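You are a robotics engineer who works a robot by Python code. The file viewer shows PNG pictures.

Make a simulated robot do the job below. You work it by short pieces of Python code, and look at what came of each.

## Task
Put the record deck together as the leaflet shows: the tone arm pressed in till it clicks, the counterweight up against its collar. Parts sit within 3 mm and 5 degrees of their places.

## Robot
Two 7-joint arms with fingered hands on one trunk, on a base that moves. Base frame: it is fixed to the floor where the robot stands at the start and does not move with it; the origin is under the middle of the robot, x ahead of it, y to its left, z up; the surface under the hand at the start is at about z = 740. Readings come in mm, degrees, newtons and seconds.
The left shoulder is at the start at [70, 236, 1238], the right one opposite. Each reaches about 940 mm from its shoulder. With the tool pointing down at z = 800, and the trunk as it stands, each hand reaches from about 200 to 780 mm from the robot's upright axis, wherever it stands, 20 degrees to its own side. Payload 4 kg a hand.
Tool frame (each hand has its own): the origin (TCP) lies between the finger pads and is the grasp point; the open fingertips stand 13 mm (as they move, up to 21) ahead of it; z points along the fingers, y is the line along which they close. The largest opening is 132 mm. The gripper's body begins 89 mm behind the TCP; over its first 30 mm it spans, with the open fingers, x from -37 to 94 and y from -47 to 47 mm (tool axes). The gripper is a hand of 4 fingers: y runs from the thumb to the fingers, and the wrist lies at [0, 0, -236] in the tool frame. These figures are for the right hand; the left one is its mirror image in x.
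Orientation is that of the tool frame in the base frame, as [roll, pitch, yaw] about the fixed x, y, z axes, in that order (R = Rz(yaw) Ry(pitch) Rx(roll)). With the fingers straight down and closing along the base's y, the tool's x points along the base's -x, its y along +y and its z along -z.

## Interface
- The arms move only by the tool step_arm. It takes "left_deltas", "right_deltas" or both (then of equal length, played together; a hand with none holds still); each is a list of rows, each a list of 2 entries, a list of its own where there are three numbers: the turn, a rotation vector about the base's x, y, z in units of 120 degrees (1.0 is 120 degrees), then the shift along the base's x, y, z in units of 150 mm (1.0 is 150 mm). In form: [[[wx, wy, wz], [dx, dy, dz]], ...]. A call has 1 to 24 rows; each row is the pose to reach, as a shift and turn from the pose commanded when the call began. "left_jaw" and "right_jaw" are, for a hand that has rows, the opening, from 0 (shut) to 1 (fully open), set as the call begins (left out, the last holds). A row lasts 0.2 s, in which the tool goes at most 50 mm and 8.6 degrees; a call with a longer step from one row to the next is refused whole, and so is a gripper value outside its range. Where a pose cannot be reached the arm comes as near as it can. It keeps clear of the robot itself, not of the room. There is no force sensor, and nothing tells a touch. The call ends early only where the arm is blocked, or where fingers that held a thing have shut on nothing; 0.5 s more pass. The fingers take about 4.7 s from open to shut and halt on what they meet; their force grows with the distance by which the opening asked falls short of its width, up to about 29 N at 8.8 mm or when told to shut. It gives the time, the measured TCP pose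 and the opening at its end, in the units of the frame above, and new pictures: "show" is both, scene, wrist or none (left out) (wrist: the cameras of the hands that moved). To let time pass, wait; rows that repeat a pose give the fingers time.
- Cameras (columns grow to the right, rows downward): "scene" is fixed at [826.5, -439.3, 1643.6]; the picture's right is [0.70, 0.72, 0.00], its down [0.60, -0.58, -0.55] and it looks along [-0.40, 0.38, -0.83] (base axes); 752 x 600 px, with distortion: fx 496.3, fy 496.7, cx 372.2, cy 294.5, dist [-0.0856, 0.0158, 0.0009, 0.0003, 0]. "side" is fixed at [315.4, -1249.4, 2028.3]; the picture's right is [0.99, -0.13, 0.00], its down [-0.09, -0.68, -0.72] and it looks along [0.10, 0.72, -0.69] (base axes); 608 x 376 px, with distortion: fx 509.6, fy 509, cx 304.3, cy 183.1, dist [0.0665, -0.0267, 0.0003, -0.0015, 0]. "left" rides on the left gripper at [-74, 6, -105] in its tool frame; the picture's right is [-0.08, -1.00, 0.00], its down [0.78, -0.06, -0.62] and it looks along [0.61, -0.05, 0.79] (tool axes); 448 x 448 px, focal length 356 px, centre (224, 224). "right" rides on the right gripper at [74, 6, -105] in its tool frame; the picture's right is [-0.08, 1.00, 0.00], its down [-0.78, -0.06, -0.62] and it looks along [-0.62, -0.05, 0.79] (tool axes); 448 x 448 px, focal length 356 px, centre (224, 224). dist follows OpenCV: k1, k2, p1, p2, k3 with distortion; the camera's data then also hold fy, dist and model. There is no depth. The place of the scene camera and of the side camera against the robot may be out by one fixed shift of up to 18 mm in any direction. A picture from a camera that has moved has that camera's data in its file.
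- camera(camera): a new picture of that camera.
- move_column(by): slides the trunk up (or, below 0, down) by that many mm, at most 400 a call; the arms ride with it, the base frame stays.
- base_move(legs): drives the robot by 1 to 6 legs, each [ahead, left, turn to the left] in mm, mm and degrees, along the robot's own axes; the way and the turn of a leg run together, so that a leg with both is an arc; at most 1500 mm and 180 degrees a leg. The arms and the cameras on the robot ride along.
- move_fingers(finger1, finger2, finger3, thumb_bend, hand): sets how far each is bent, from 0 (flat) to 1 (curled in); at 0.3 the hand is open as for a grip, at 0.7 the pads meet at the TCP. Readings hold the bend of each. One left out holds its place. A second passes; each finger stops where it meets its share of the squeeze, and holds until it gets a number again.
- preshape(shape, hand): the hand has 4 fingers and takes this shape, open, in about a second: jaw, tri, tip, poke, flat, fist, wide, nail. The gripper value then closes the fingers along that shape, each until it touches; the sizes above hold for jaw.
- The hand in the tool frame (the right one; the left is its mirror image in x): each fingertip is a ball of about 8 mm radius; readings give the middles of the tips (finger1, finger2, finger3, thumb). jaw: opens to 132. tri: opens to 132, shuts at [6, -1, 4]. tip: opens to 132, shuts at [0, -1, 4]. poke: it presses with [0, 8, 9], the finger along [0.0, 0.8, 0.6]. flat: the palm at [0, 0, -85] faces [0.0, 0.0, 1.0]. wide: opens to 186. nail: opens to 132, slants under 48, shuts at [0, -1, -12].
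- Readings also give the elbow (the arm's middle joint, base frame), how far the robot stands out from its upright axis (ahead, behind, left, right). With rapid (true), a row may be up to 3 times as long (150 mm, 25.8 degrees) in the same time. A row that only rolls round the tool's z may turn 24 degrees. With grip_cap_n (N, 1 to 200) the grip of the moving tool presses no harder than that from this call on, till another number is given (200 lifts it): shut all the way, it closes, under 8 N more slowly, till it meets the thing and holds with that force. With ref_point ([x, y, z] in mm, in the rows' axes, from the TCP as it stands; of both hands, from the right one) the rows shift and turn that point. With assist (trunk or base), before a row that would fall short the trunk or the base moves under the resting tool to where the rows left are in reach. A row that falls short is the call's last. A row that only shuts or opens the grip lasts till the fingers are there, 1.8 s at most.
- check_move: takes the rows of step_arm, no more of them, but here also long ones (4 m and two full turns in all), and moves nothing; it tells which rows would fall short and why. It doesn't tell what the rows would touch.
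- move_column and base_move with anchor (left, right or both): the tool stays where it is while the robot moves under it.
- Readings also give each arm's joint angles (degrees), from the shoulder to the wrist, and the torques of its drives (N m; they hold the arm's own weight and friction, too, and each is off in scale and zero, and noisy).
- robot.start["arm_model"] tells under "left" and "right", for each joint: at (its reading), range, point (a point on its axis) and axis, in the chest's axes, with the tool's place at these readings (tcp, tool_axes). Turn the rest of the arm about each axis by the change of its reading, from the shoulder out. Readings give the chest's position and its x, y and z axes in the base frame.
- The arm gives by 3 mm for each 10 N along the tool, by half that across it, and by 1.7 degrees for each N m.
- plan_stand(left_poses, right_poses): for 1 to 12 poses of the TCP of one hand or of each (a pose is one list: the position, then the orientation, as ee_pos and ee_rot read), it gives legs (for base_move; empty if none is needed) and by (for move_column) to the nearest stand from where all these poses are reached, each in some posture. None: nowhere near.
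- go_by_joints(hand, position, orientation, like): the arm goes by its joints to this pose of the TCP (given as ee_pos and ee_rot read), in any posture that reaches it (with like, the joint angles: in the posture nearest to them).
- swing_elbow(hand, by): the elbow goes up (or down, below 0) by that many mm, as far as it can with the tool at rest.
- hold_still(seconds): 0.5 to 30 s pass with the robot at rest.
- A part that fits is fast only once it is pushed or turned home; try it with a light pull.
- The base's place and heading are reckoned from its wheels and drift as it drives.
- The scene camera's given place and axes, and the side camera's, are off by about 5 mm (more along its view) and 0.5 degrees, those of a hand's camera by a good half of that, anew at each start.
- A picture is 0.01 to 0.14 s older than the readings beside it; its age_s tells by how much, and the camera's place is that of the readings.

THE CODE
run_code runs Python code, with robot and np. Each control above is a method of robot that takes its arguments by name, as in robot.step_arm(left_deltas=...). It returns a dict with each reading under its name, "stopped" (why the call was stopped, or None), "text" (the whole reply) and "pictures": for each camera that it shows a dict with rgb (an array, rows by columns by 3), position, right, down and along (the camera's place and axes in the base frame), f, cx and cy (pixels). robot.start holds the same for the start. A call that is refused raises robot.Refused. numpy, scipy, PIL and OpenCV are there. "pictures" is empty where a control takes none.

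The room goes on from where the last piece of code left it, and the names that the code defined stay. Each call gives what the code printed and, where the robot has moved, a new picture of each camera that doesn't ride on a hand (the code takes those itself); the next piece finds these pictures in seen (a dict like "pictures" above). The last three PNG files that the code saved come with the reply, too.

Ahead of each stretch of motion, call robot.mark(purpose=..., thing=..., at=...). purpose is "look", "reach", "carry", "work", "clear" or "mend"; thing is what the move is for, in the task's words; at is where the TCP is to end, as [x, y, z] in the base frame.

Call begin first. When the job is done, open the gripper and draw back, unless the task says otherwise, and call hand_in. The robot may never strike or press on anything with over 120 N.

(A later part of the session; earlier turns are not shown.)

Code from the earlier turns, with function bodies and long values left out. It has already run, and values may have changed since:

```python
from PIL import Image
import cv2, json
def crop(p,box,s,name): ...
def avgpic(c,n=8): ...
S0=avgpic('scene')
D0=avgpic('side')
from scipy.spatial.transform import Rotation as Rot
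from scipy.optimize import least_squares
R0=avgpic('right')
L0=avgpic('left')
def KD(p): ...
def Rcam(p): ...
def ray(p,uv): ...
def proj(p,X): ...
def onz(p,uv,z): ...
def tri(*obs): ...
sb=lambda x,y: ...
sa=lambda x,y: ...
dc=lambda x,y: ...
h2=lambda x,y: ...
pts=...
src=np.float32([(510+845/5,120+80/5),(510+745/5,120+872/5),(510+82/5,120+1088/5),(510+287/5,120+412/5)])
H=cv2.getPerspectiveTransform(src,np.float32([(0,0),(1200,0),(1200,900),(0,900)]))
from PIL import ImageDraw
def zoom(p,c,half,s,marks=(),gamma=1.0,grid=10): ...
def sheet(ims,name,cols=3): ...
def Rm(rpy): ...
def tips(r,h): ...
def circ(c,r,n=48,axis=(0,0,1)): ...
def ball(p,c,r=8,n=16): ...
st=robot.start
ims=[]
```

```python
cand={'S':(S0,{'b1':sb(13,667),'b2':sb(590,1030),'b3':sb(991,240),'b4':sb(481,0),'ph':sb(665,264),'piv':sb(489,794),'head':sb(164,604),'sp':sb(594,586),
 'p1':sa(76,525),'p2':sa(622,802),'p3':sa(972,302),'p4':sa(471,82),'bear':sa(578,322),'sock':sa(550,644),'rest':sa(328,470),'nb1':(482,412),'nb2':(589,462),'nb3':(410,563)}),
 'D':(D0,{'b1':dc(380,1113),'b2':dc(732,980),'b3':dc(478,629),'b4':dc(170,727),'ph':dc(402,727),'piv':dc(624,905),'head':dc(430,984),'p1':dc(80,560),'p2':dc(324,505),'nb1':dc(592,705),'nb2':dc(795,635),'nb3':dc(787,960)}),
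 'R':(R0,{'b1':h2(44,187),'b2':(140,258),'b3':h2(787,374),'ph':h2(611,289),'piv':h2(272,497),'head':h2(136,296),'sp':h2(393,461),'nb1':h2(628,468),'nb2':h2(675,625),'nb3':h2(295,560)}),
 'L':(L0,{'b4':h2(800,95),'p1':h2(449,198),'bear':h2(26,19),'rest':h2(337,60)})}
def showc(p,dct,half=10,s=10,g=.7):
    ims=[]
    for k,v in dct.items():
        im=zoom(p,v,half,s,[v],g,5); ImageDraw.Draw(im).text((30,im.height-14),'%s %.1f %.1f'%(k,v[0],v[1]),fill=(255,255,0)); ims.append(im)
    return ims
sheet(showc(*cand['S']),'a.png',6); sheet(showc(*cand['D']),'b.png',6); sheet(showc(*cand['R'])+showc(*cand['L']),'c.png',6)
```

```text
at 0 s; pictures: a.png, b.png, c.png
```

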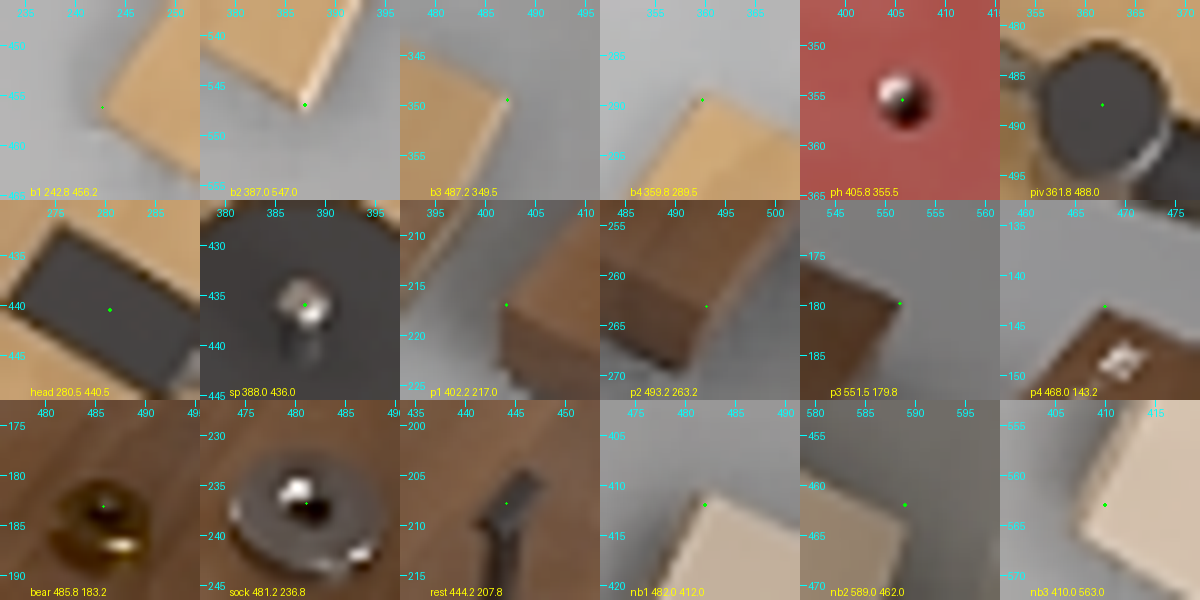

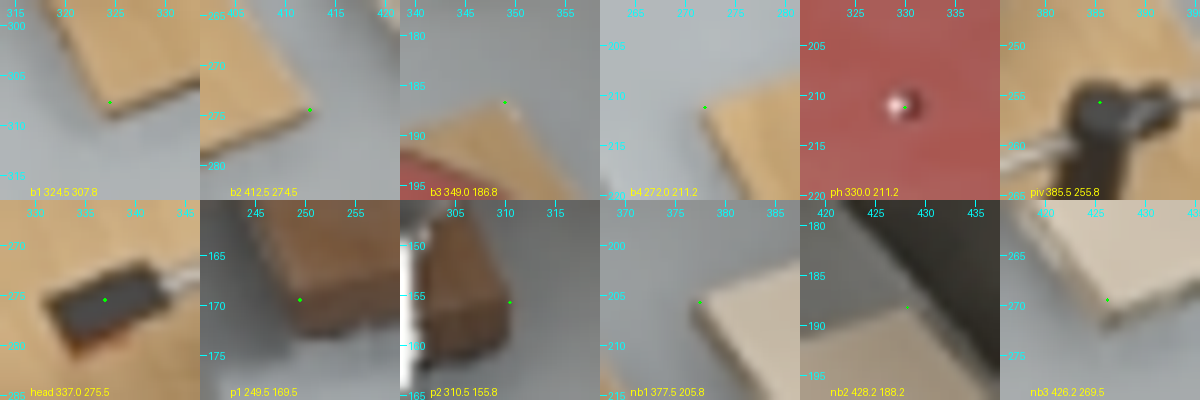

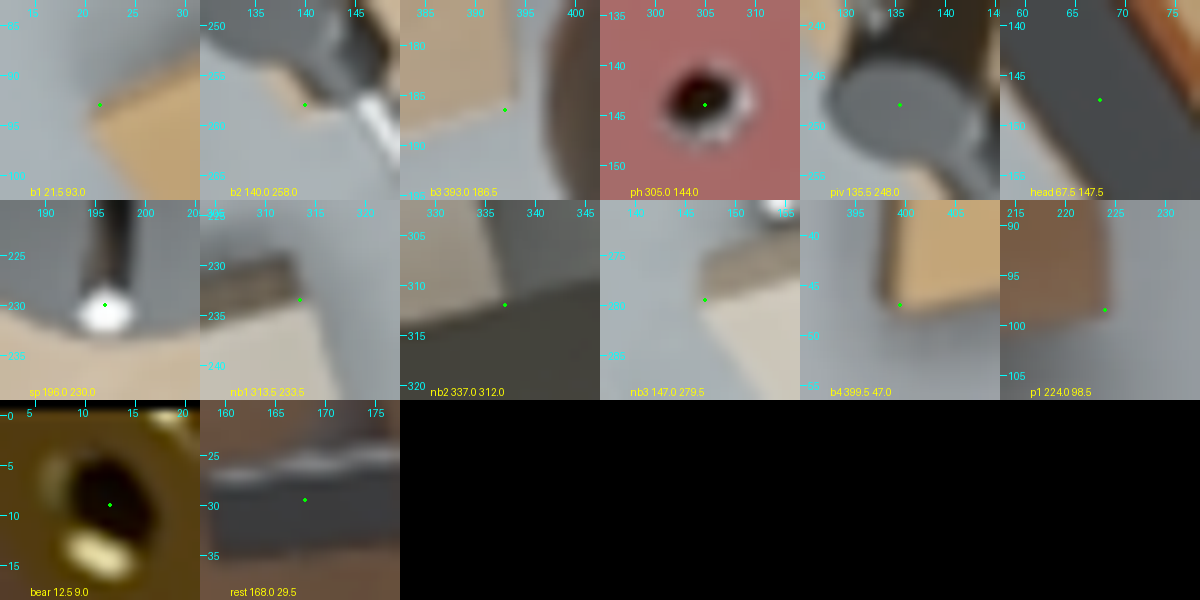

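```python
S0['cam']='scene';D0['cam']='side';R0['cam']='right';L0['cam']='left'
OBS=[]
def add(p,d,s=.6):
    for k,v in d.items(): OBS.append((p,k,np.array(v,float),s))
add(S0,{'b1':(242.5,456.3),'b2':(386.6,547.3),'b3':(486.9,349.2),'b4':(359.8,289.0),'ph':(405.8,355.6),'piv':(361.8,488.5),'head':(280.4,440.8),'sp':(388,436),
 'p1':(402,217.2),'p2':(493.4,263.2),'p3':(551.8,179.7),'p4':(468,143.2),'bear':(485.8,183.8),'rest':(444.2,207.6),'nb1':(481.8,410.8),'nb2':(589.3,463.2),'nb3':(407.3,565.8)})
add(D0,{'b1':(324.6,308.8),'b2':(412.6,274.3),'b3':(348.8,186.3),'b4':(271.8,211.3),'ph':(330,211),'piv':(385.8,256.4),'head':(337.2,275.3),'p1':(249.2,168.9),'p2':(310.8,155.2),'nb1':(377.2,205.4),'nb2':(428.2,188.2),'nb3':(426.7,270.9)})
add(R0,{'b1':(20.8,95),'b2':(139.8,259.6),'b3':(394.3,186.2),'ph':(305.2,144.1),'piv':(135.6,248.6),'head':(68.2,147.4),'sp':(196,230.8),'nb1':(314.5,233.7),'nb2':(337.2,311.8),'nb3':(146.8,280.2)},.8)
add(L0,{'b4':(399,47.8),'p1':(224.6,99.2),'bear':(12,9),'rest':(168.3,30)},.8)
KN=[] # known points
Tr=tips(st,'right');Tl=tips(st,'left')
for p,X,d,s in [(S0,Tr[3],(3.2,-5),1),(S0,Tr[2],(3.5,-6.3),1),(S0,Tl[3],(2,-4.6),1),(S0,Tl[2],(3.2,-6),1.3),(D0,Tr[3],(-3.9,-1.3),.7),(D0,Tr[0],(-3.3,-2.5),1),
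   (R0,Tr[0],(-6.5,0),2.5),(R0,Tr[1],(-7.5,2),2.5),(R0,Tr[2],(-4.5,1.5),2.5),(R0,Tr[3],(-7.5,0),2.5),(L0,Tl[0],(-7,-11),2.5),(L0,Tl[1],(-5,-9),2.5),(L0,Tl[2],(-5,-9),2.5),(L0,Tl[3],(-10,-11),2.5)]:
    KN.append((p,X,proj(p,X)+d,s))
CAMS=['scene','side','right','left']
def fproj(p,X):
    c=(np.atleast_2d(X)-p['position'])@p['_R'].T
    x,y=c[:,0]/c[:,2],c[:,1]/c[:,2]
    if 'dist' in p:
        k1,k2,p1,p2,k3=p['dist'];r2=x*x+y*y;g=1+k1*r2+k2*r2*r2
        x,y=x*g+2*p1*x*y+p2*(r2+2*x*x),y*g+p1*(r2+2*y*y)+2*p2*x*y
    return np.c_[p['f']*x+p['cx'],p.get('fy',p['f'])*y+p['cy']]
def corr(p,cal=None):
    cal=CAL if cal is None else cal
    i=CAMS.index(p['cam']);v=cal[6*i:6*i+6]
    if '_R0' not in p: p['_R0']=Rcam(p)
    R=p['_R0']
    q=dict(p);q['position']=np.array(p['position'])+R.T@v[:3]+(cal[24:27] if i<2 else 0)
    R2=cv2.Rodrigues(np.radians(v[3:]))[0]@R
    q['right'],q['down'],q['along']=R2;q['_R']=R2
    return q
EXTRA=[lambda X:[(X[a][2]-X[b][2])/.3 for a,b in[('b1','b2'),('b1','b3'),('b1','b4'),('p1','p2'),('p1','p3'),('p1','p4'),('nb1','nb2'),('nb1','nb3')]]]
CAL=np.zeros(27);PT={}
def bundle(show=True):
    global CAL,PT,COV
    names=sorted({o[1] for o in OBS})
    for n in names:
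        if n not in PT:
            o=[o for o in OBS if o[1]==n][0];PT[n]=onz(corr(o[0]),o[2],780)
    def f(x):
        cal=x[:27];X=dict(zip(names,x[27:].reshape(-1,3)));cache={}
        def C(p):
            if id(p) not in cache: cache[id(p)]=corr(p,cal)
            return cache[id(p)]
        r=[(fproj(C(p),X[k])[0]-uv)/s for p,k,uv,s in OBS]+[(fproj(C(p),Y)[0]-uv)/s for p,Y,uv,s in KN]
        r.append(cal/np.array([3,3,6,.35,.35,.35]*2+[2.2,2.2,3,.25,.25,.25]*2+[9]*3))
        for e in EXTRA: r.append(np.array(e(X)))
        return np.concatenate(r)
    s=least_squares(f,np.r_[CAL,np.concatenate([PT[n] for n in names])])
    CAL=s.x[:27];PT.update(dict(zip(names,s.x[27:].reshape(-1,3))))
    sd=np.sqrt(np.diag(np.linalg.pinv(s.jac.T@s.jac)))
    print('rms',np.sqrt(np.mean(s.fun**2)),'max',np.abs(s.fun).max())
    for i,c in enumerate(CAMS): print(c,CAL[6*i:6*i+6],sd[6*i:6*i+6])
    print('shift',CAL[24:])
    for i,n in enumerate(names):
        if show is True or (show and n in show): print(n,PT[n],sd[27+3*i:30+3*i])
    for i,o in enumerate(OBS):
        if np.abs(s.fun[2*i:2*i+2]).max()>2.5: print('big',o[0]['cam'],o[1],s.fun[2*i:2*i+2]*o[3])
bundle()
S,D,Rr,Ll=[corr(p) for p in(S0,D0,R0,L0)]
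c=PT['ph']
sheet([zoom(p,proj(p,c),h,s,np.vstack([proj(p,circ(c-[0,0,1],100,90)),proj(p,circ(c-[0,0,13],100,45))])) for p,h,s in((S,58,6),(D,35,10))],'a.png',2)
zoom(Rr,proj(Rr,c),92,6,np.vstack([proj(Rr,circ(c-[0,0,1],100,90)),proj(Rr,circ(c-[0,0,13],100,45))])).save('b.png')
```

```text
rms 0.43055185013690733 max 1.7751709877599349
scene [-0.71  0.6  -1.73  0.23  0.62 -0.26] [2.72 2.66 4.16 0.2  0.18 0.15]
side [ 0.56 -0.56  3.11  0.21 -0.1  -0.04] [2.73 2.74 4.94 0.15 0.14 0.18]
right [ 1.95 -0.47  0.74  0.08 -0.26 -0.01] [0.71 0.61 0.76 0.16 0.16 0.14]
left [ 2.57  3.71 -1.3  -0.02 -0.06 -0.06] [0.82 0.68 0.86 0.19 0.2  0.19]
shift [ 6.48 -1.47 -0.93]
b1 [ 491.7  -451.36  748.6 ] [1.43 1.7  2.06]
b2 [ 777.43 -369.34  748.57] [2.07 1.59 2.07]
b3 [661.51  32.32 748.61] [1.51 1.75 2.07]
b4 [375.81 -50.26 748.59] [1.31 1.33 2.06]
bear [387.66 358.68 790.79] [1.87 3.66 5.73]
head [ 537.59 -387.19  809.7 ] [1.33 1.39 2.1 ]
nb1 [737.4  -78.39 755.04] [1.72 1.61 2.51]
nb2 [936.65 -18.65 755.07] [2.44 2.13 2.53]
nb3 [ 820.97 -365.78  755.02] [2.21 1.61 2.51]
p1 [312.01 145.08 777.17] [1.53 1.36 2.83]
p2 [545.66 191.2  777.17] [1.67 2.55 2.84]
p3 [487.12 503.2  777.17] [2.39 4.02 2.85]
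p4 [253.45 458.13 777.17] [2.96 3.76 2.85]
ph [ 567.29 -108.64  783.64] [1.25 1.3  2.59]
piv [ 692.37 -342.59  816.57] [1.66 1.37 2.19]
rest [386.63 203.43 821.84] [1.34 1.39 3.46]
sp [ 662.17 -253.21  822.65] [1.53 1.22 2.26]
at 0 s; pictures: a.png, b.png
```

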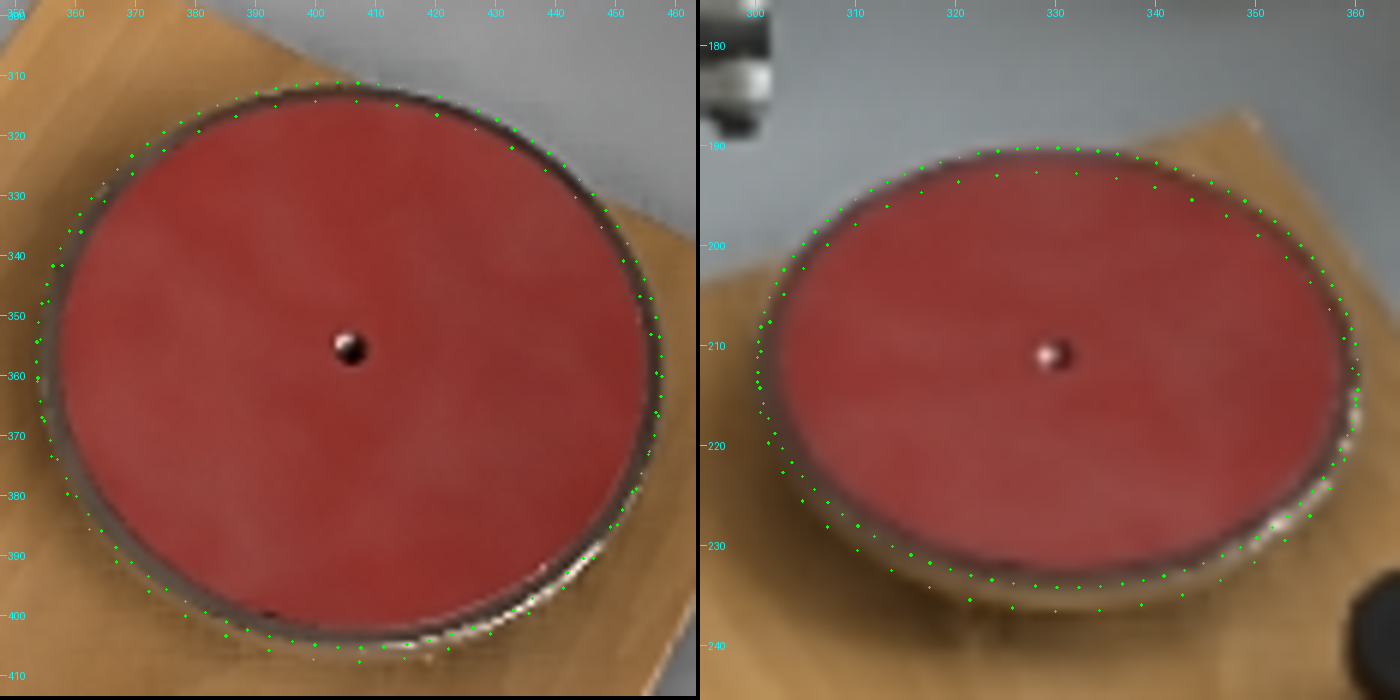

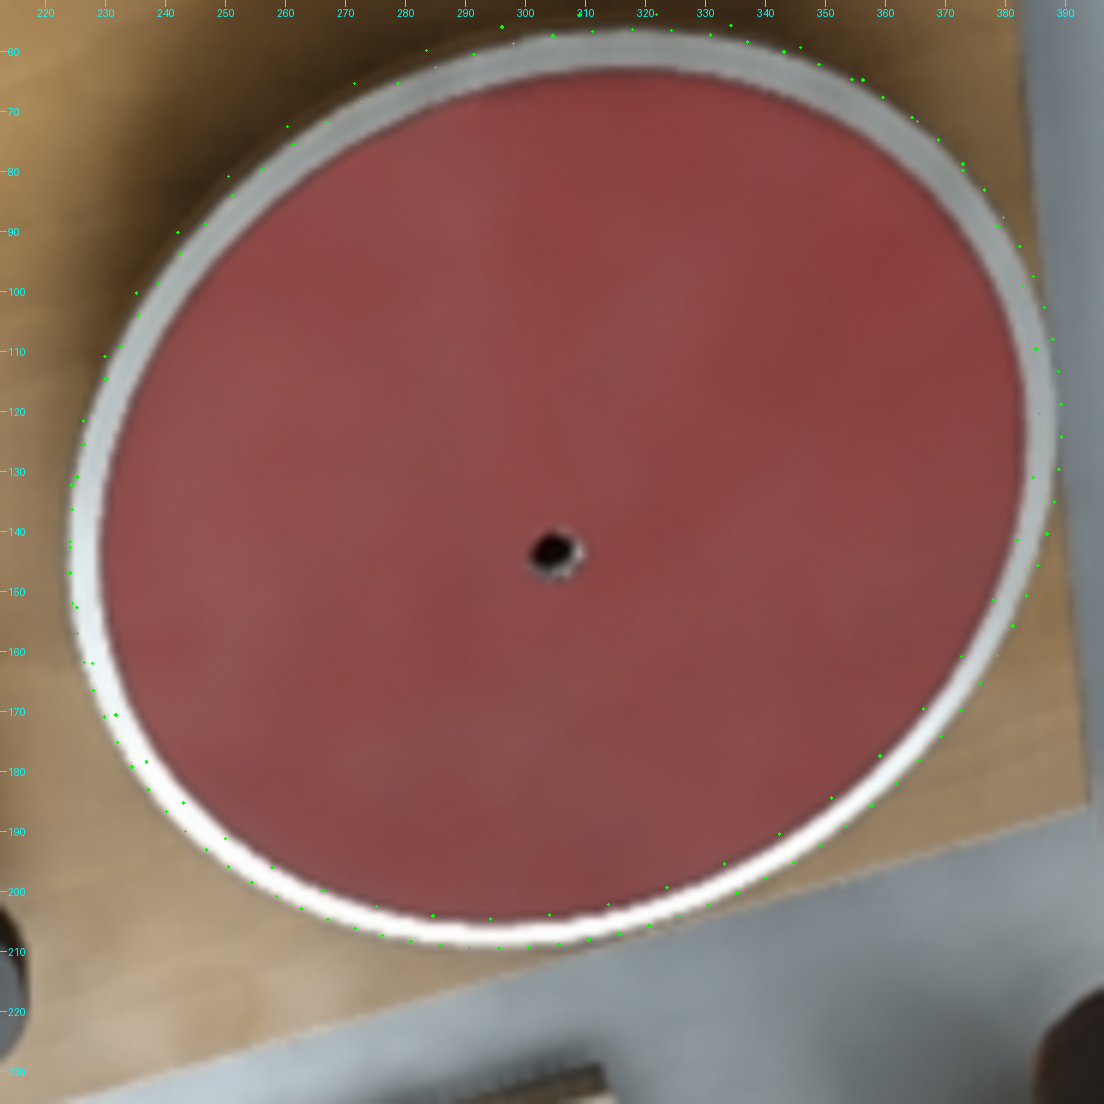

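```python
c=PT['sp'];pv=PT['piv']
def cyl(p,c,r,z0,z1,n=28): return np.vstack([proj(p,circ([c[0],c[1],z0],r,n)),proj(p,circ([c[0],c[1],z1],r,n))])
sheet([zoom(p,proj(p,c-[0,0,30]),h,220/h,np.vstack([cyl(p,c,28,c[2]-24,c[2]-36),cyl(p,c,13,748,748,12)]),.6) for p,h in((S,28),(D,18),(Rr,36))]+
 [zoom(p,proj(p,pv-[0,0,30]),h,220/h,np.vstack([cyl(p,pv,11,pv[2],pv[2]-50,14),cyl(p,pv,13,748,748,12)]),.6) for p,h in((S,28),(D,18),(Rr,36))],'a.png',3)
sheet([zoom(S,(310,220),75,4.5,gamma=.7),zoom(S,(450,90),62,5.4,gamma=.6)],'b.png',2)
print('table',onz(S,[(210,472),(458,129)],743))
print('pc',onz(D,[(262,260),(245,235),(250,280)],0))
print('leaflet',onz(S,[(526,337),(567,202)],745),tri((S,(659,294)),(D,dc(672,290))),tri((S,(679,136)),(D,dc(415,76))))
print('sock',onz(S,(481.2,236.8),785),'cw',tri((S,sb(308,390)),(D,dc(340,902)),(Rr,h2(330,174))),'stub',tri((S,sb(610,872)),(D,dc(686,897)),(Rr,h2(311,543))))
for poses in ([[662,-253,795,180,0,180],[388,359,795,180,0,180],[388,359,850,180,0,180],[692,-343,800,180,0,-164]],[[662,-253,795,180,0,180],[388,359,795,180,0,-120],[388,359,850,180,0,-120],[692,-343,800,180,0,-164]]):
    r=robot.plan_stand(right_poses=poses);print(r['text'][:400])
```

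```text
table [[ 471.08 -510.73  743.  ]
 [ 172.1   520.63  743.  ]]
pc [[329.19 329.78   0.  ]
 [254.19 503.53   0.  ]
 [263.55 218.63  -0.  ]]
leaflet [[700.38 113.29 745.  ]
 [546.23 499.31 745.  ]] (array([ 842.91,  164.98, 1006.27]), [array([ 0. , -0.2]), array([0. , 0.1])]) (array([ 687.79,  557.31, 1005.34]), [array([ 0.3, -0.6]), array([0.1, 0.3])])
sock [482.95 224.62 785.  ] cw (array([ 490.01, -271.16,  767.96]), [array([-0.4,  0.2]), array([ 0.1, -0.1]), array([ 0.6, -0.1])]) stub (array([ 745.86, -328.11,  805.85]), [array([-0.5,  0.7]), array([ 0.4, -0.8]), array([-0.2, -1.4])])
legs: [[0.0, 0.0, 30.0]]
by: -200.0
legs: [[0.0, 0.0, 30.0]]
by: -200.0
at 0 s; pictures: scene, side, a.png, b.png
```

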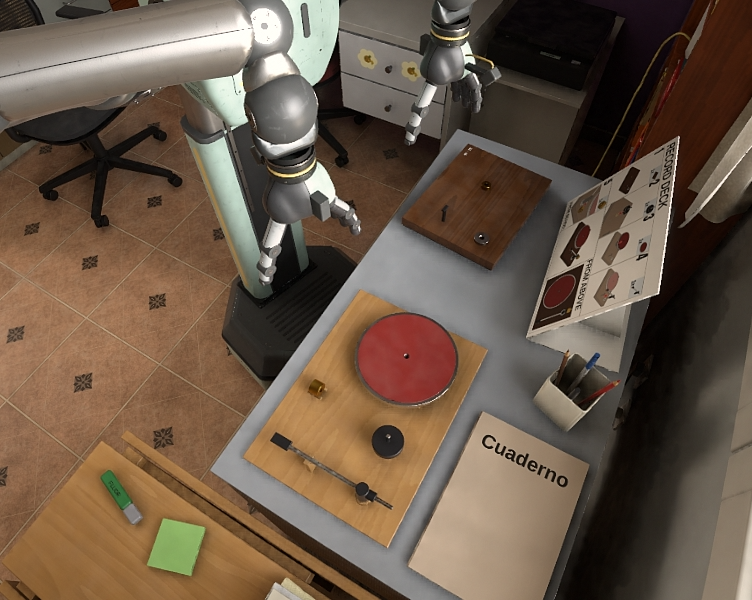

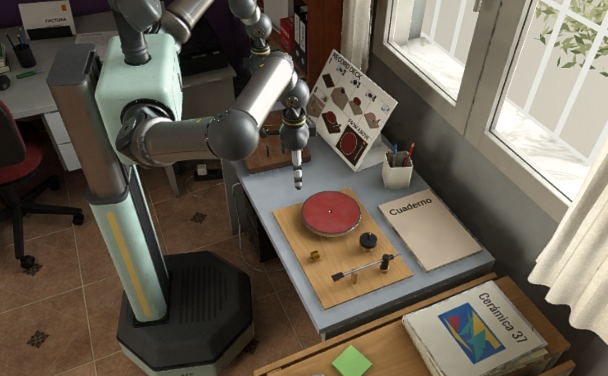

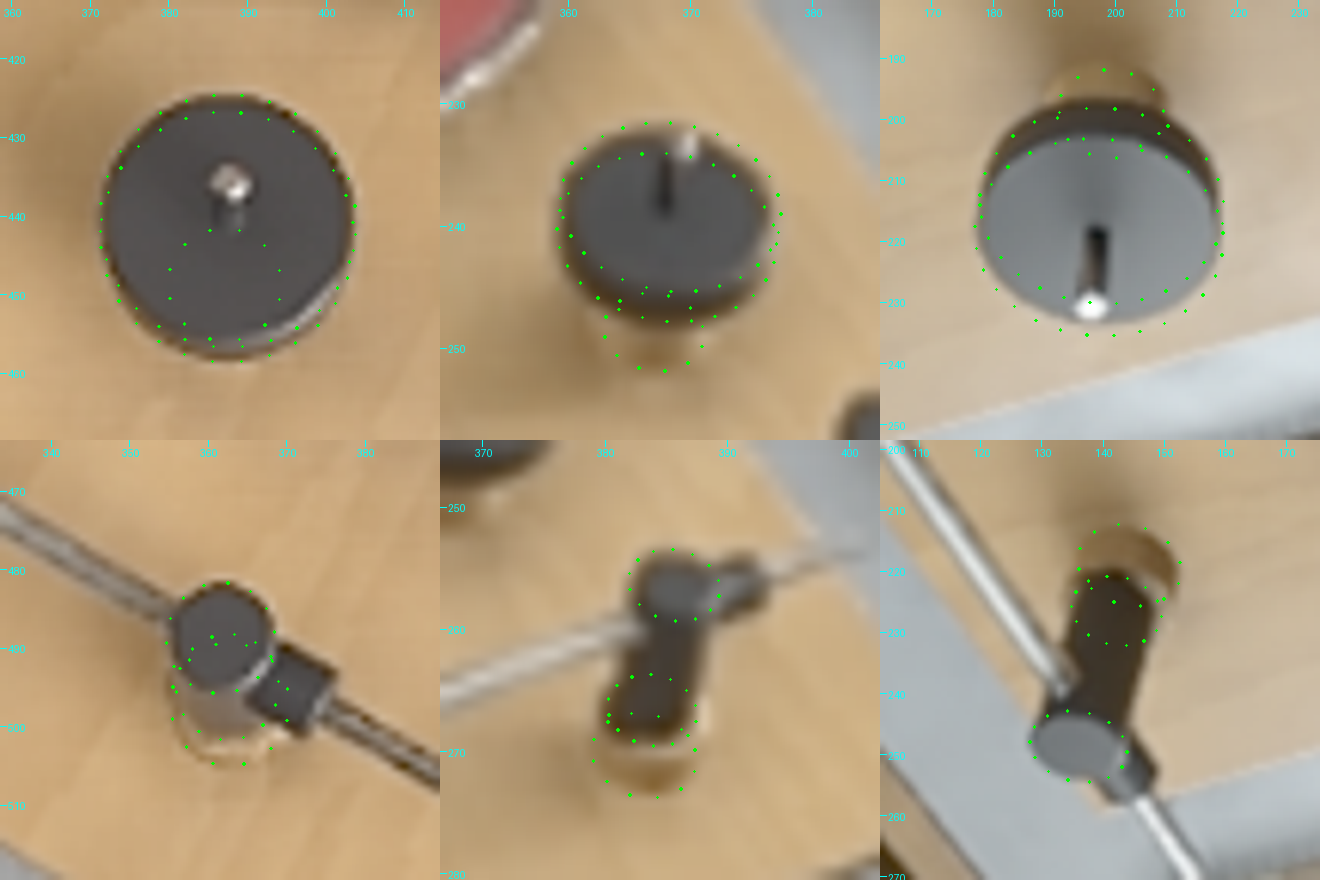

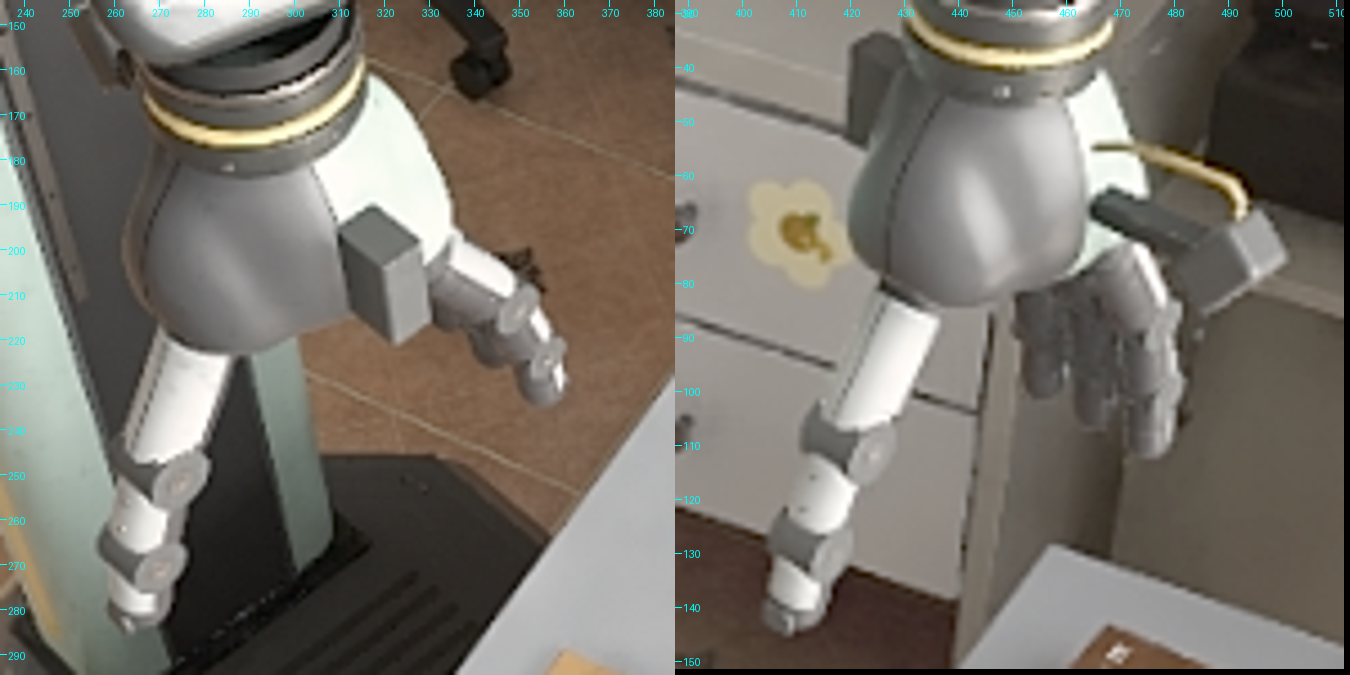

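```python
AM=robot.start['arm_model']
def fk(h,q):
    m=AM[h];R=np.eye(3);t=np.zeros(3);pts=[];axs=[]
    for i in range(7):
        a=np.array(m['axis'][i]);a/=np.linalg.norm(a);p=np.array(m['point'][i])
        pts.append(R@p+t);axs.append(R@a)
        Ri=cv2.Rodrigues(a*np.radians(q[i]-m['at'][i]))[0]
        t=t+R@(p-Ri@p);R=R@Ri
    return R@np.array(m['tcp'])+t,R@np.array(m['tool_axes']).T,np.array(pts),np.array(axs)
def Rz(a): return Rot.from_euler('z',a,degrees=True).as_matrix()
def Rx(a): return Rot.from_euler('x',a,degrees=True).as_matrix()
def Ry(a): return Rot.from_euler('y',a,degrees=True).as_matrix()
DOWN=np.diag([-1.,1,-1])
from scipy.optimize import minimize
def ikm(h,pos,R,stand,q0=None):
    x,y,th,z=stand
    p=Rz(-th)@(np.array(pos)-[x,y,z])-[7,0,0];Rt=Rz(-th)@R
    rg=np.array(AM[h]['range'])
    def eq(v):
        a,b,_,_=fk(h,v[:7]*50);return np.r_[(a-p)/300,Rot.from_matrix(b@Rt.T).as_rotvec()]
    best=None
    for d7 in (0,-120 if h=='right' else 120):
        q=np.array(AM[h]['at'] if q0 is None else q0,float);q[6]+=d7
        s=minimize(lambda v:-v[7],np.r_[q/50,0],method='SLSQP',constraints=[{'type':'eq','fun':eq},{'type':'ineq','fun':lambda v:np.r_[v[:7]-rg[:,0]/50-v[7],rg[:,1]/50-v[:7]-v[7]]}],options={'maxiter':60})
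        if np.abs(eq(s.x)).max()<1e-3 and (best is None or s.x[7]>best[7]): best=s.x
    if best is None: return -99,None
    return round(best[7]*50,1),best[:7]*50
print('base outline',onz(Ll,[h2(703,186),h2(718,210),h2(680,345),h2(352,255),h2(352,325)],100))
poses=[('right',(662,-253,795),0),('right',(388,359,795),50),('right',(388,359,880),50),('right',(692,-343,800),16),('right',(692,-343,870),16),('right',(483,225,820),11),('right',(555,239,825),11),('right',(483,225,880),11),('right',(490,-271,770),16),('left',(545,-20,780),15),('left',(545,-20,860),15),('left',(330,420,860),45)]
for stand in [(0,0,0,1238),(0,0,0,1100),(0,0,15,1238),(0,0,15,1150),(0,0,20,1150),(0,0,20,1080),(0,0,30,1040),(30,30,15,1150)]:
    print(stand,[float(ikm(h,p,Rz(a)@DOWN,stand)[0]) for h,p,a in poses])
```

```text
base outline [[ 130.17 -255.57  100.  ]
 [  96.13 -289.61  100.  ]
 [-142.17 -297.3   100.  ]
 [ -20.78  274.51  100.  ]
 [-147.14  275.22  100.  ]]
(0, 0, 0, 1238) [22.8, -38.7, -36.7, 19.5, 17.1, -12.0, -25.4, -9.4, 24.8, 22.0, 22.9, 5.6]
(0, 0, 0, 1100) [17.4, -34.1, -30.0, 13.7, 9.1, -8.2, -17.9, -8.2, 18.5, 23.3, 23.3, -15.9]
(0, 0, 15, 1238) [23.3, -18.2, -13.8, 22.5, 17.4, 13.9, 5.1, 14.6, 23.8, -0.9, 2.5, 17.8]
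(0, 0, 15, 1150) [17.7, -13.7, -12.1, 16.1, 11.0, 14.8, 8.0, 15.1, 14.6, 2.6, 3.4, 12.9]
(0, 0, 20, 1150) [16.2, -4.0, -3.3, 14.6, 8.7, 20.8, 16.6, 21.0, 10.5, -7.3, -5.9, 16.0]
(0, 0, 20, 1080) [11.0, -3.3, -3.9, 8.7, 3.2, 21.0, 16.3, 20.8, 0.9, -5.9, -6.0, 13.7]
(0, 0, 30, 1040) [-1.1, 11.9, 10.9, -4.1, -9.2, 23.7, 20.2, 23.0, 10.9, -21.4, -19.0, 17.9]
(30, 30, 15, 1150) [16.6, -4.2, -3.6, 15.1, 9.5, 19.4, 16.1, 19.9, 11.1, 1.6, 2.3, 11.0]
at 0 s; pictures: none, as the robot has not moved
```

```python
ring=np.vstack([proj(D,circ([-3,0,z],320,72)) for z in (0,)])
sheet([zoom(D,(215,275),(110,100),4,ring,.45,20)],'a.png',1)
zoom(S,(330,270),(130,130),3.5,proj(S,circ([-3,0,0],320,72)),.5,20).save('b.png')
def platter_pose(c,ang,tilt,yt=20):
    # ang: direction from centre to the hand
    o=np.array([np.cos(np.radians(ang)),np.sin(np.radians(ang)),0]);t=np.radians(tilt)
    z=-o*np.sin(t)+np.array([0,0,-1])*np.cos(t);y=o*np.cos(t)+np.array([0,0,-1])*np.sin(t)
    R=np.c_[np.cross(y,z),y,z]
    return np.array(c)+o*108-R@[0,yt,9],R
PS=[('right',(662,-253,795),Rz(0)@DOWN),('right',(662,-253,860),Rz(0)@DOWN),('right',(388,359,795),Rz(50)@DOWN),('right',(388,359,880),Rz(50)@DOWN),('right',(692,-343,800),Rz(16)@DOWN),('right',(692,-343,860),Rz(16)@DOWN),('right',(560,239,825),Rz(11)@DOWN),('right',(490,-271,770),Rz(16)@DOWN)]
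for cc,a in (((567,-109,770),120),((567,-109,850),120),((388,359,800),100),((388,359,850),100)):
    PS.append(('left',)+platter_pose(cc,a,20));PS.append(('right',)+platter_pose(cc,a+180,20))
for stand in [(0,0,25,1180),(0,0,30,1238),(0,0,30,1170),(0,0,35,1238),(0,0,35,1180)]:
    print(stand,[float(ikm(h,p,R,stand)[0]) for h,p,R in PS])
```

```text
(0, 0, 25, 1180) [16.8, 10.7, 4.1, 4.9, 15.6, 9.1, 22.3, 20.9, 11.6, 10.0, 12.1, 9.7, 24.3, 34.8, 24.1, 34.8]
(0, 0, 30, 1238) [21.6, 13.4, 10.2, 11.4, 21.1, 12.6, 23.4, 25.1, 4.0, 8.4, 5.0, 7.1, 22.7, 35.3, 24.0, 34.4]
(0, 0, 30, 1170) [13.0, 5.2, 11.2, 11.8, 11.4, 3.3, 22.3, 18.2, 4.9, 7.3, 5.4, 6.8, 24.5, 34.3, 24.9, 32.2]
(0, 0, 35, 1238) [20.2, 8.6, 16.7, 17.6, -17.9, 7.3, 23.5, 24.0, -3.2, 5.2, -1.9, 2.9, 22.2, 35.1, 23.6, 31.7]
(0, 0, 35, 1180) [9.9, -1.8, 17.4, 18.0, 7.7, -4.9, 22.3, 17.8, -2.2, 3.3, -1.4, 23.9, 23.8, 31.2, 24.9, 28.4]
at 0 s; pictures: a.png, b.png
```

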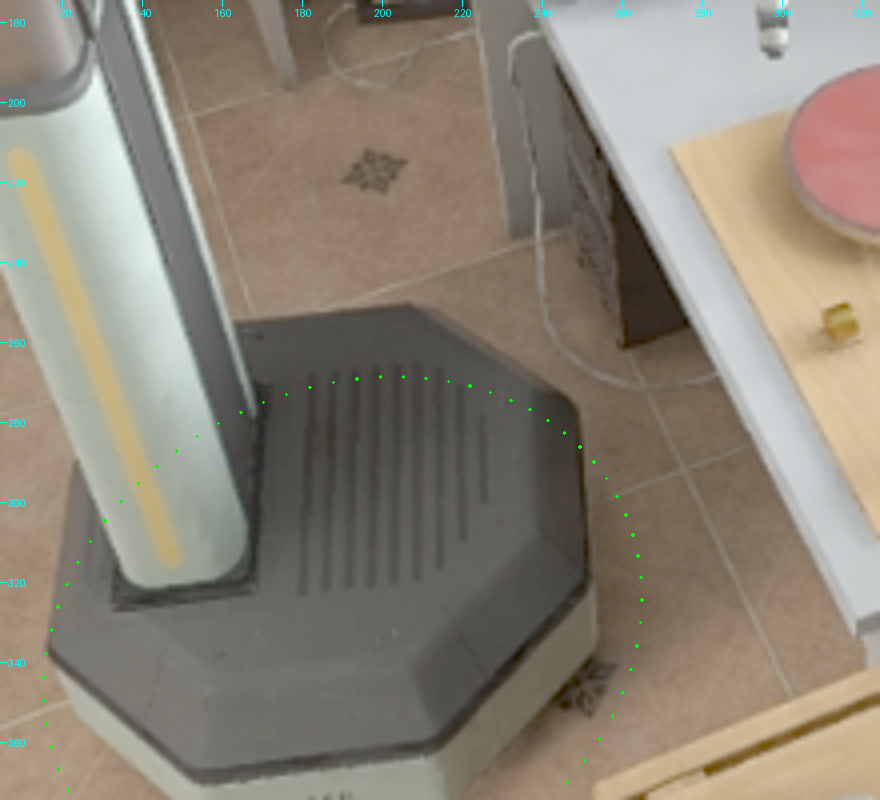

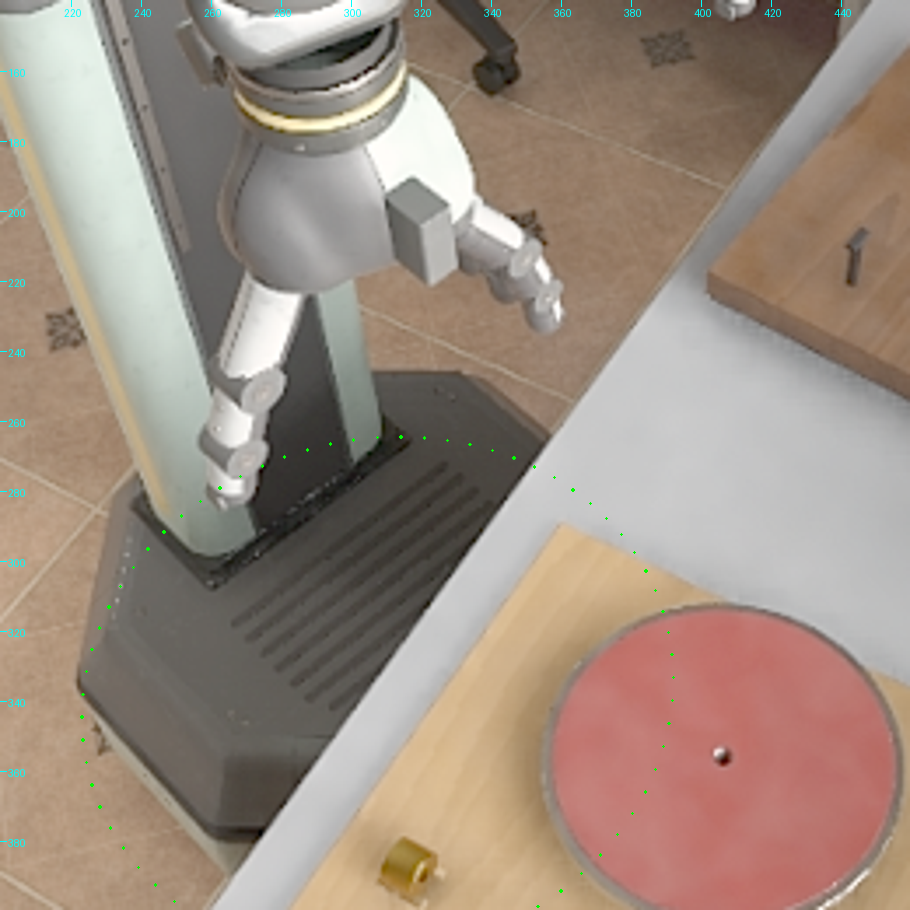

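```python
for stand in [(45,0,28,1238),(45,10,28,1238)]:
    print(stand,[float(ikm(h,p,R,stand)[0]) for h,p,R in PS])
robot.mark(purpose='reach',thing='sub-platter',at=[530,30,1085])
r=robot.base_move(legs=[[48,0,28]])
print(r['text'])
def snap(c,n=6):
    ps=[robot.camera(camera=c) for i in range(n)]
    qs=[x['pictures'][c] for x in ps]
    p=dict(qs[-1]); p['rgb']=np.clip(np.mean([q['rgb'].astype(float) for q in qs],0)+.5,0,255).astype(np.uint8)
    p['cam']=c; p['r']={k:v for k,v in ps[-1].items() if k!='pictures'}
    return p
R1=snap('right');L1=snap('left');S1=snap('scene');D1=snap('side')
print(R1['r'].keys())
zoom(R1,(224,224),224,2,grid=50).save('a.png');zoom(L1,(224,224),224,2,grid=50).save('b.png')
```

```text
(45, 0, 28, 1238) [21.0, 12.2, 6.3, 7.3, 20.1, 10.3, 24.2, 18.8, 12.2, 10.3, 12.2, 10.5, 22.2, 34.8, 23.8, 33.0]
(45, 10, 28, 1238) [20.9, 11.7, 8.0, 8.9, 20.0, 9.9, 24.3, 19.3, 10.7, 8.9, 10.7, 8.8, 23.3, 34.7, 25.1, 31.3]
clock: 1.9
left_ee_pos: [317.0, 317.5, 1085.8]
left_ee_rot: [-179.9, -0.1, -153.1]
left_grip_width: 131.7
left_shape: jaw
left_bend: [0.3, 0.3, 0.3, 0.3]
left_fingertips: [[-22.8, 73.1, 4.9], [0.0, 74.3, 5.4], [22.9, 74.0, 5.0], [-0.2, -75.8, 4.7]]
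left_joint angles: [125.4, 40.1, -96.7, 132.3, -83.6, 30.8, -87.6]
left_joint torques: [14.42, -4.02, 9.41, -2.76, -0.16, 0.07, -0.11]
left_elbow: [122.5, 536.9, 1400.2]
right_ee_pos: [530.2, 28.2, 1084.2]
right_ee_rot: [180.0, 0.1, -153.2]
right_grip_width: 132.1
right_shape: jaw
right_bend: [0.3, 0.3, 0.3, 0.3]
right_fingertips: [[22.8, 73.7, 4.8], [0.8, 73.9, 4.6], [-23.4, 73.7, 5.3], [-0.1, -74.4, 4.1]]
right_joint angles: [129.1, 43.3, -108.1, 121.5, -83.7, 28.6, 75.3]
right_joint torques: [13.94, -4.65, 5.44, -3.37, 0.24, -0.17, -0.11]
right_elbow: [509.5, -262.0, 1400.5]
trunk travel left (down, up): [-717.0, 223.0]
robot x, y, heading: [48.0, 11.4, 26.9]
stands out: [489.0, 288.0, 503.0, 528.0]
chest position: [49.8, 12.0, 1238.3]
chest axes: [[0.8923, 0.4515, -0.0025], [-0.4515, 0.8923, 0.0006], [0.0025, 0.0005, 1.0]]
dict_keys(['stopped', 'text', 'taken'])
at 2 s; pictures: scene, side, a.png, b.png
```

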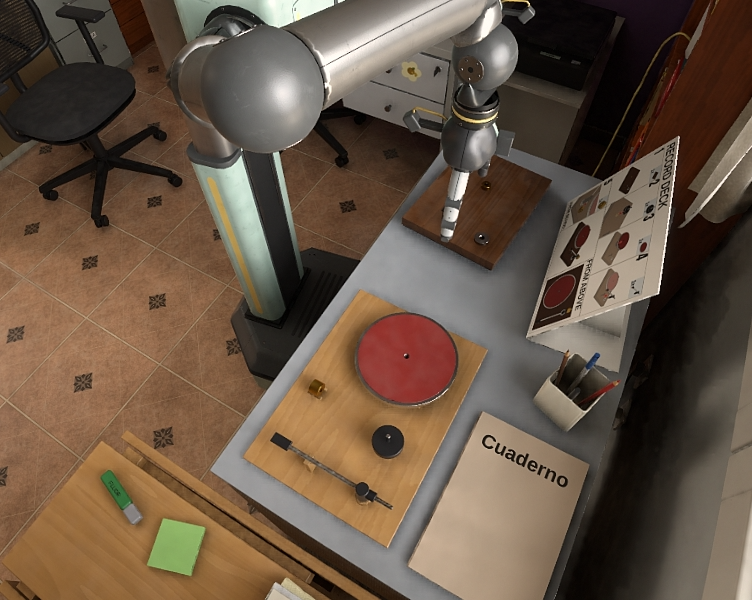

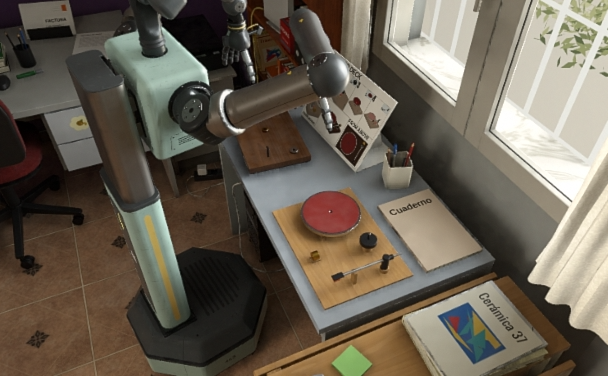

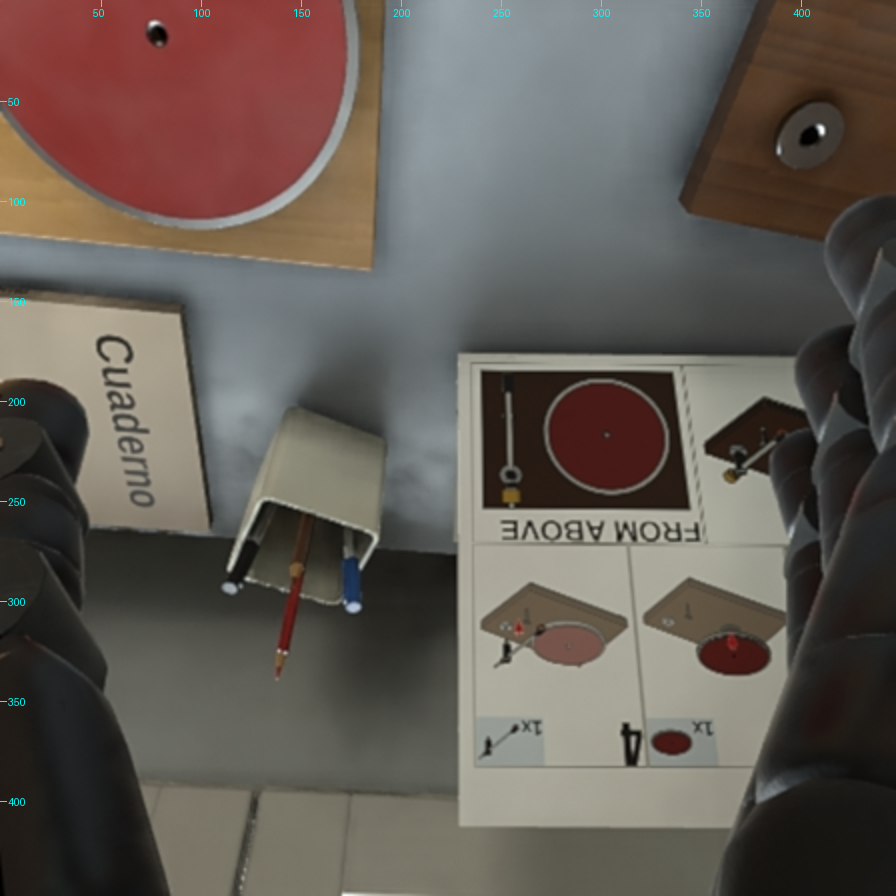

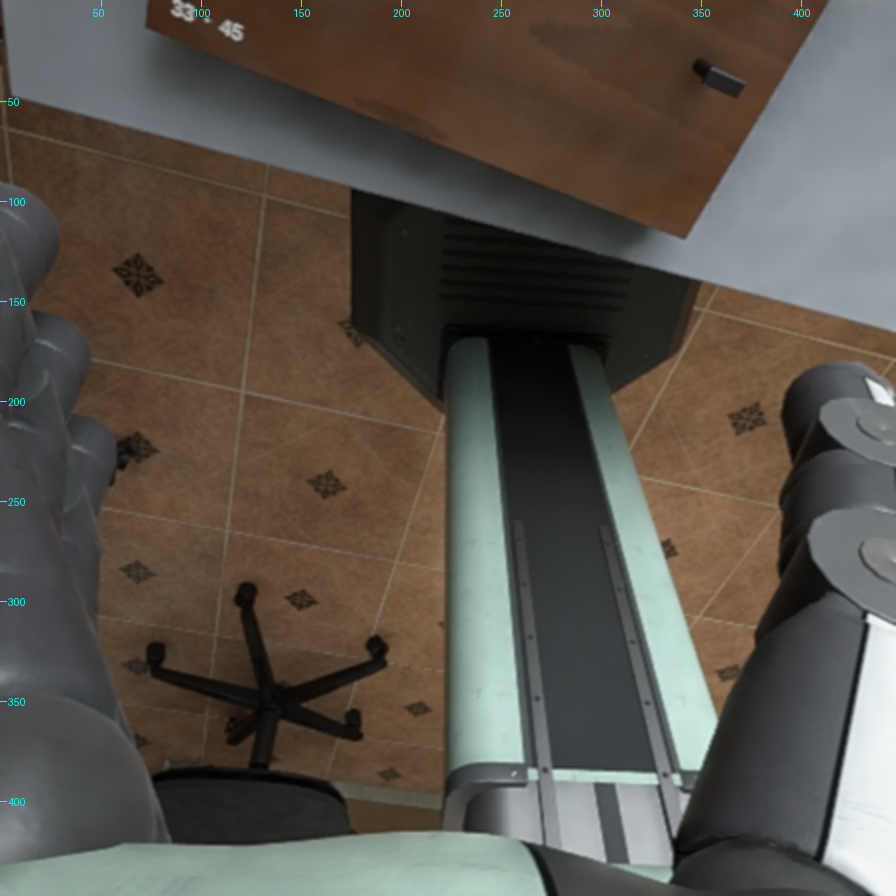

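```python
last=r; st1=r
zoom(R1,(315,285),(95,115),5,gamma=.7,grid=0).rotate(180).save('a.png')
def chk(p,names,half=10,s=10):
    q=corr(p);return showc(p,{n:proj(q,PT[n]) for n in names},half,s)
PT['sock']=np.array([483,224.6,785])
sheet(chk(R1,['ph','b3','nb1','nb2','p2','sock'])+chk(L1,['p1','p4','rest'])+chk(D1,['sock','rest','bear','p3','p4']),'b.png',6)
ims=[]
for p in (S1,D1):
    q=corr(p)
    for h in ('right','left'):
        T=tips(st1,h)
        mk=np.vstack([ball(q,t) for t in T])
        ims.append(zoom(p,proj(q,T[3]),20,8,mk,0.7)); ims.append(zoom(p,proj(q,T[1]),20,8,mk,0.7))
sheet(ims,'c.png',4)
```

```text
at 2 s; pictures: a.png, b.png, c.png
```

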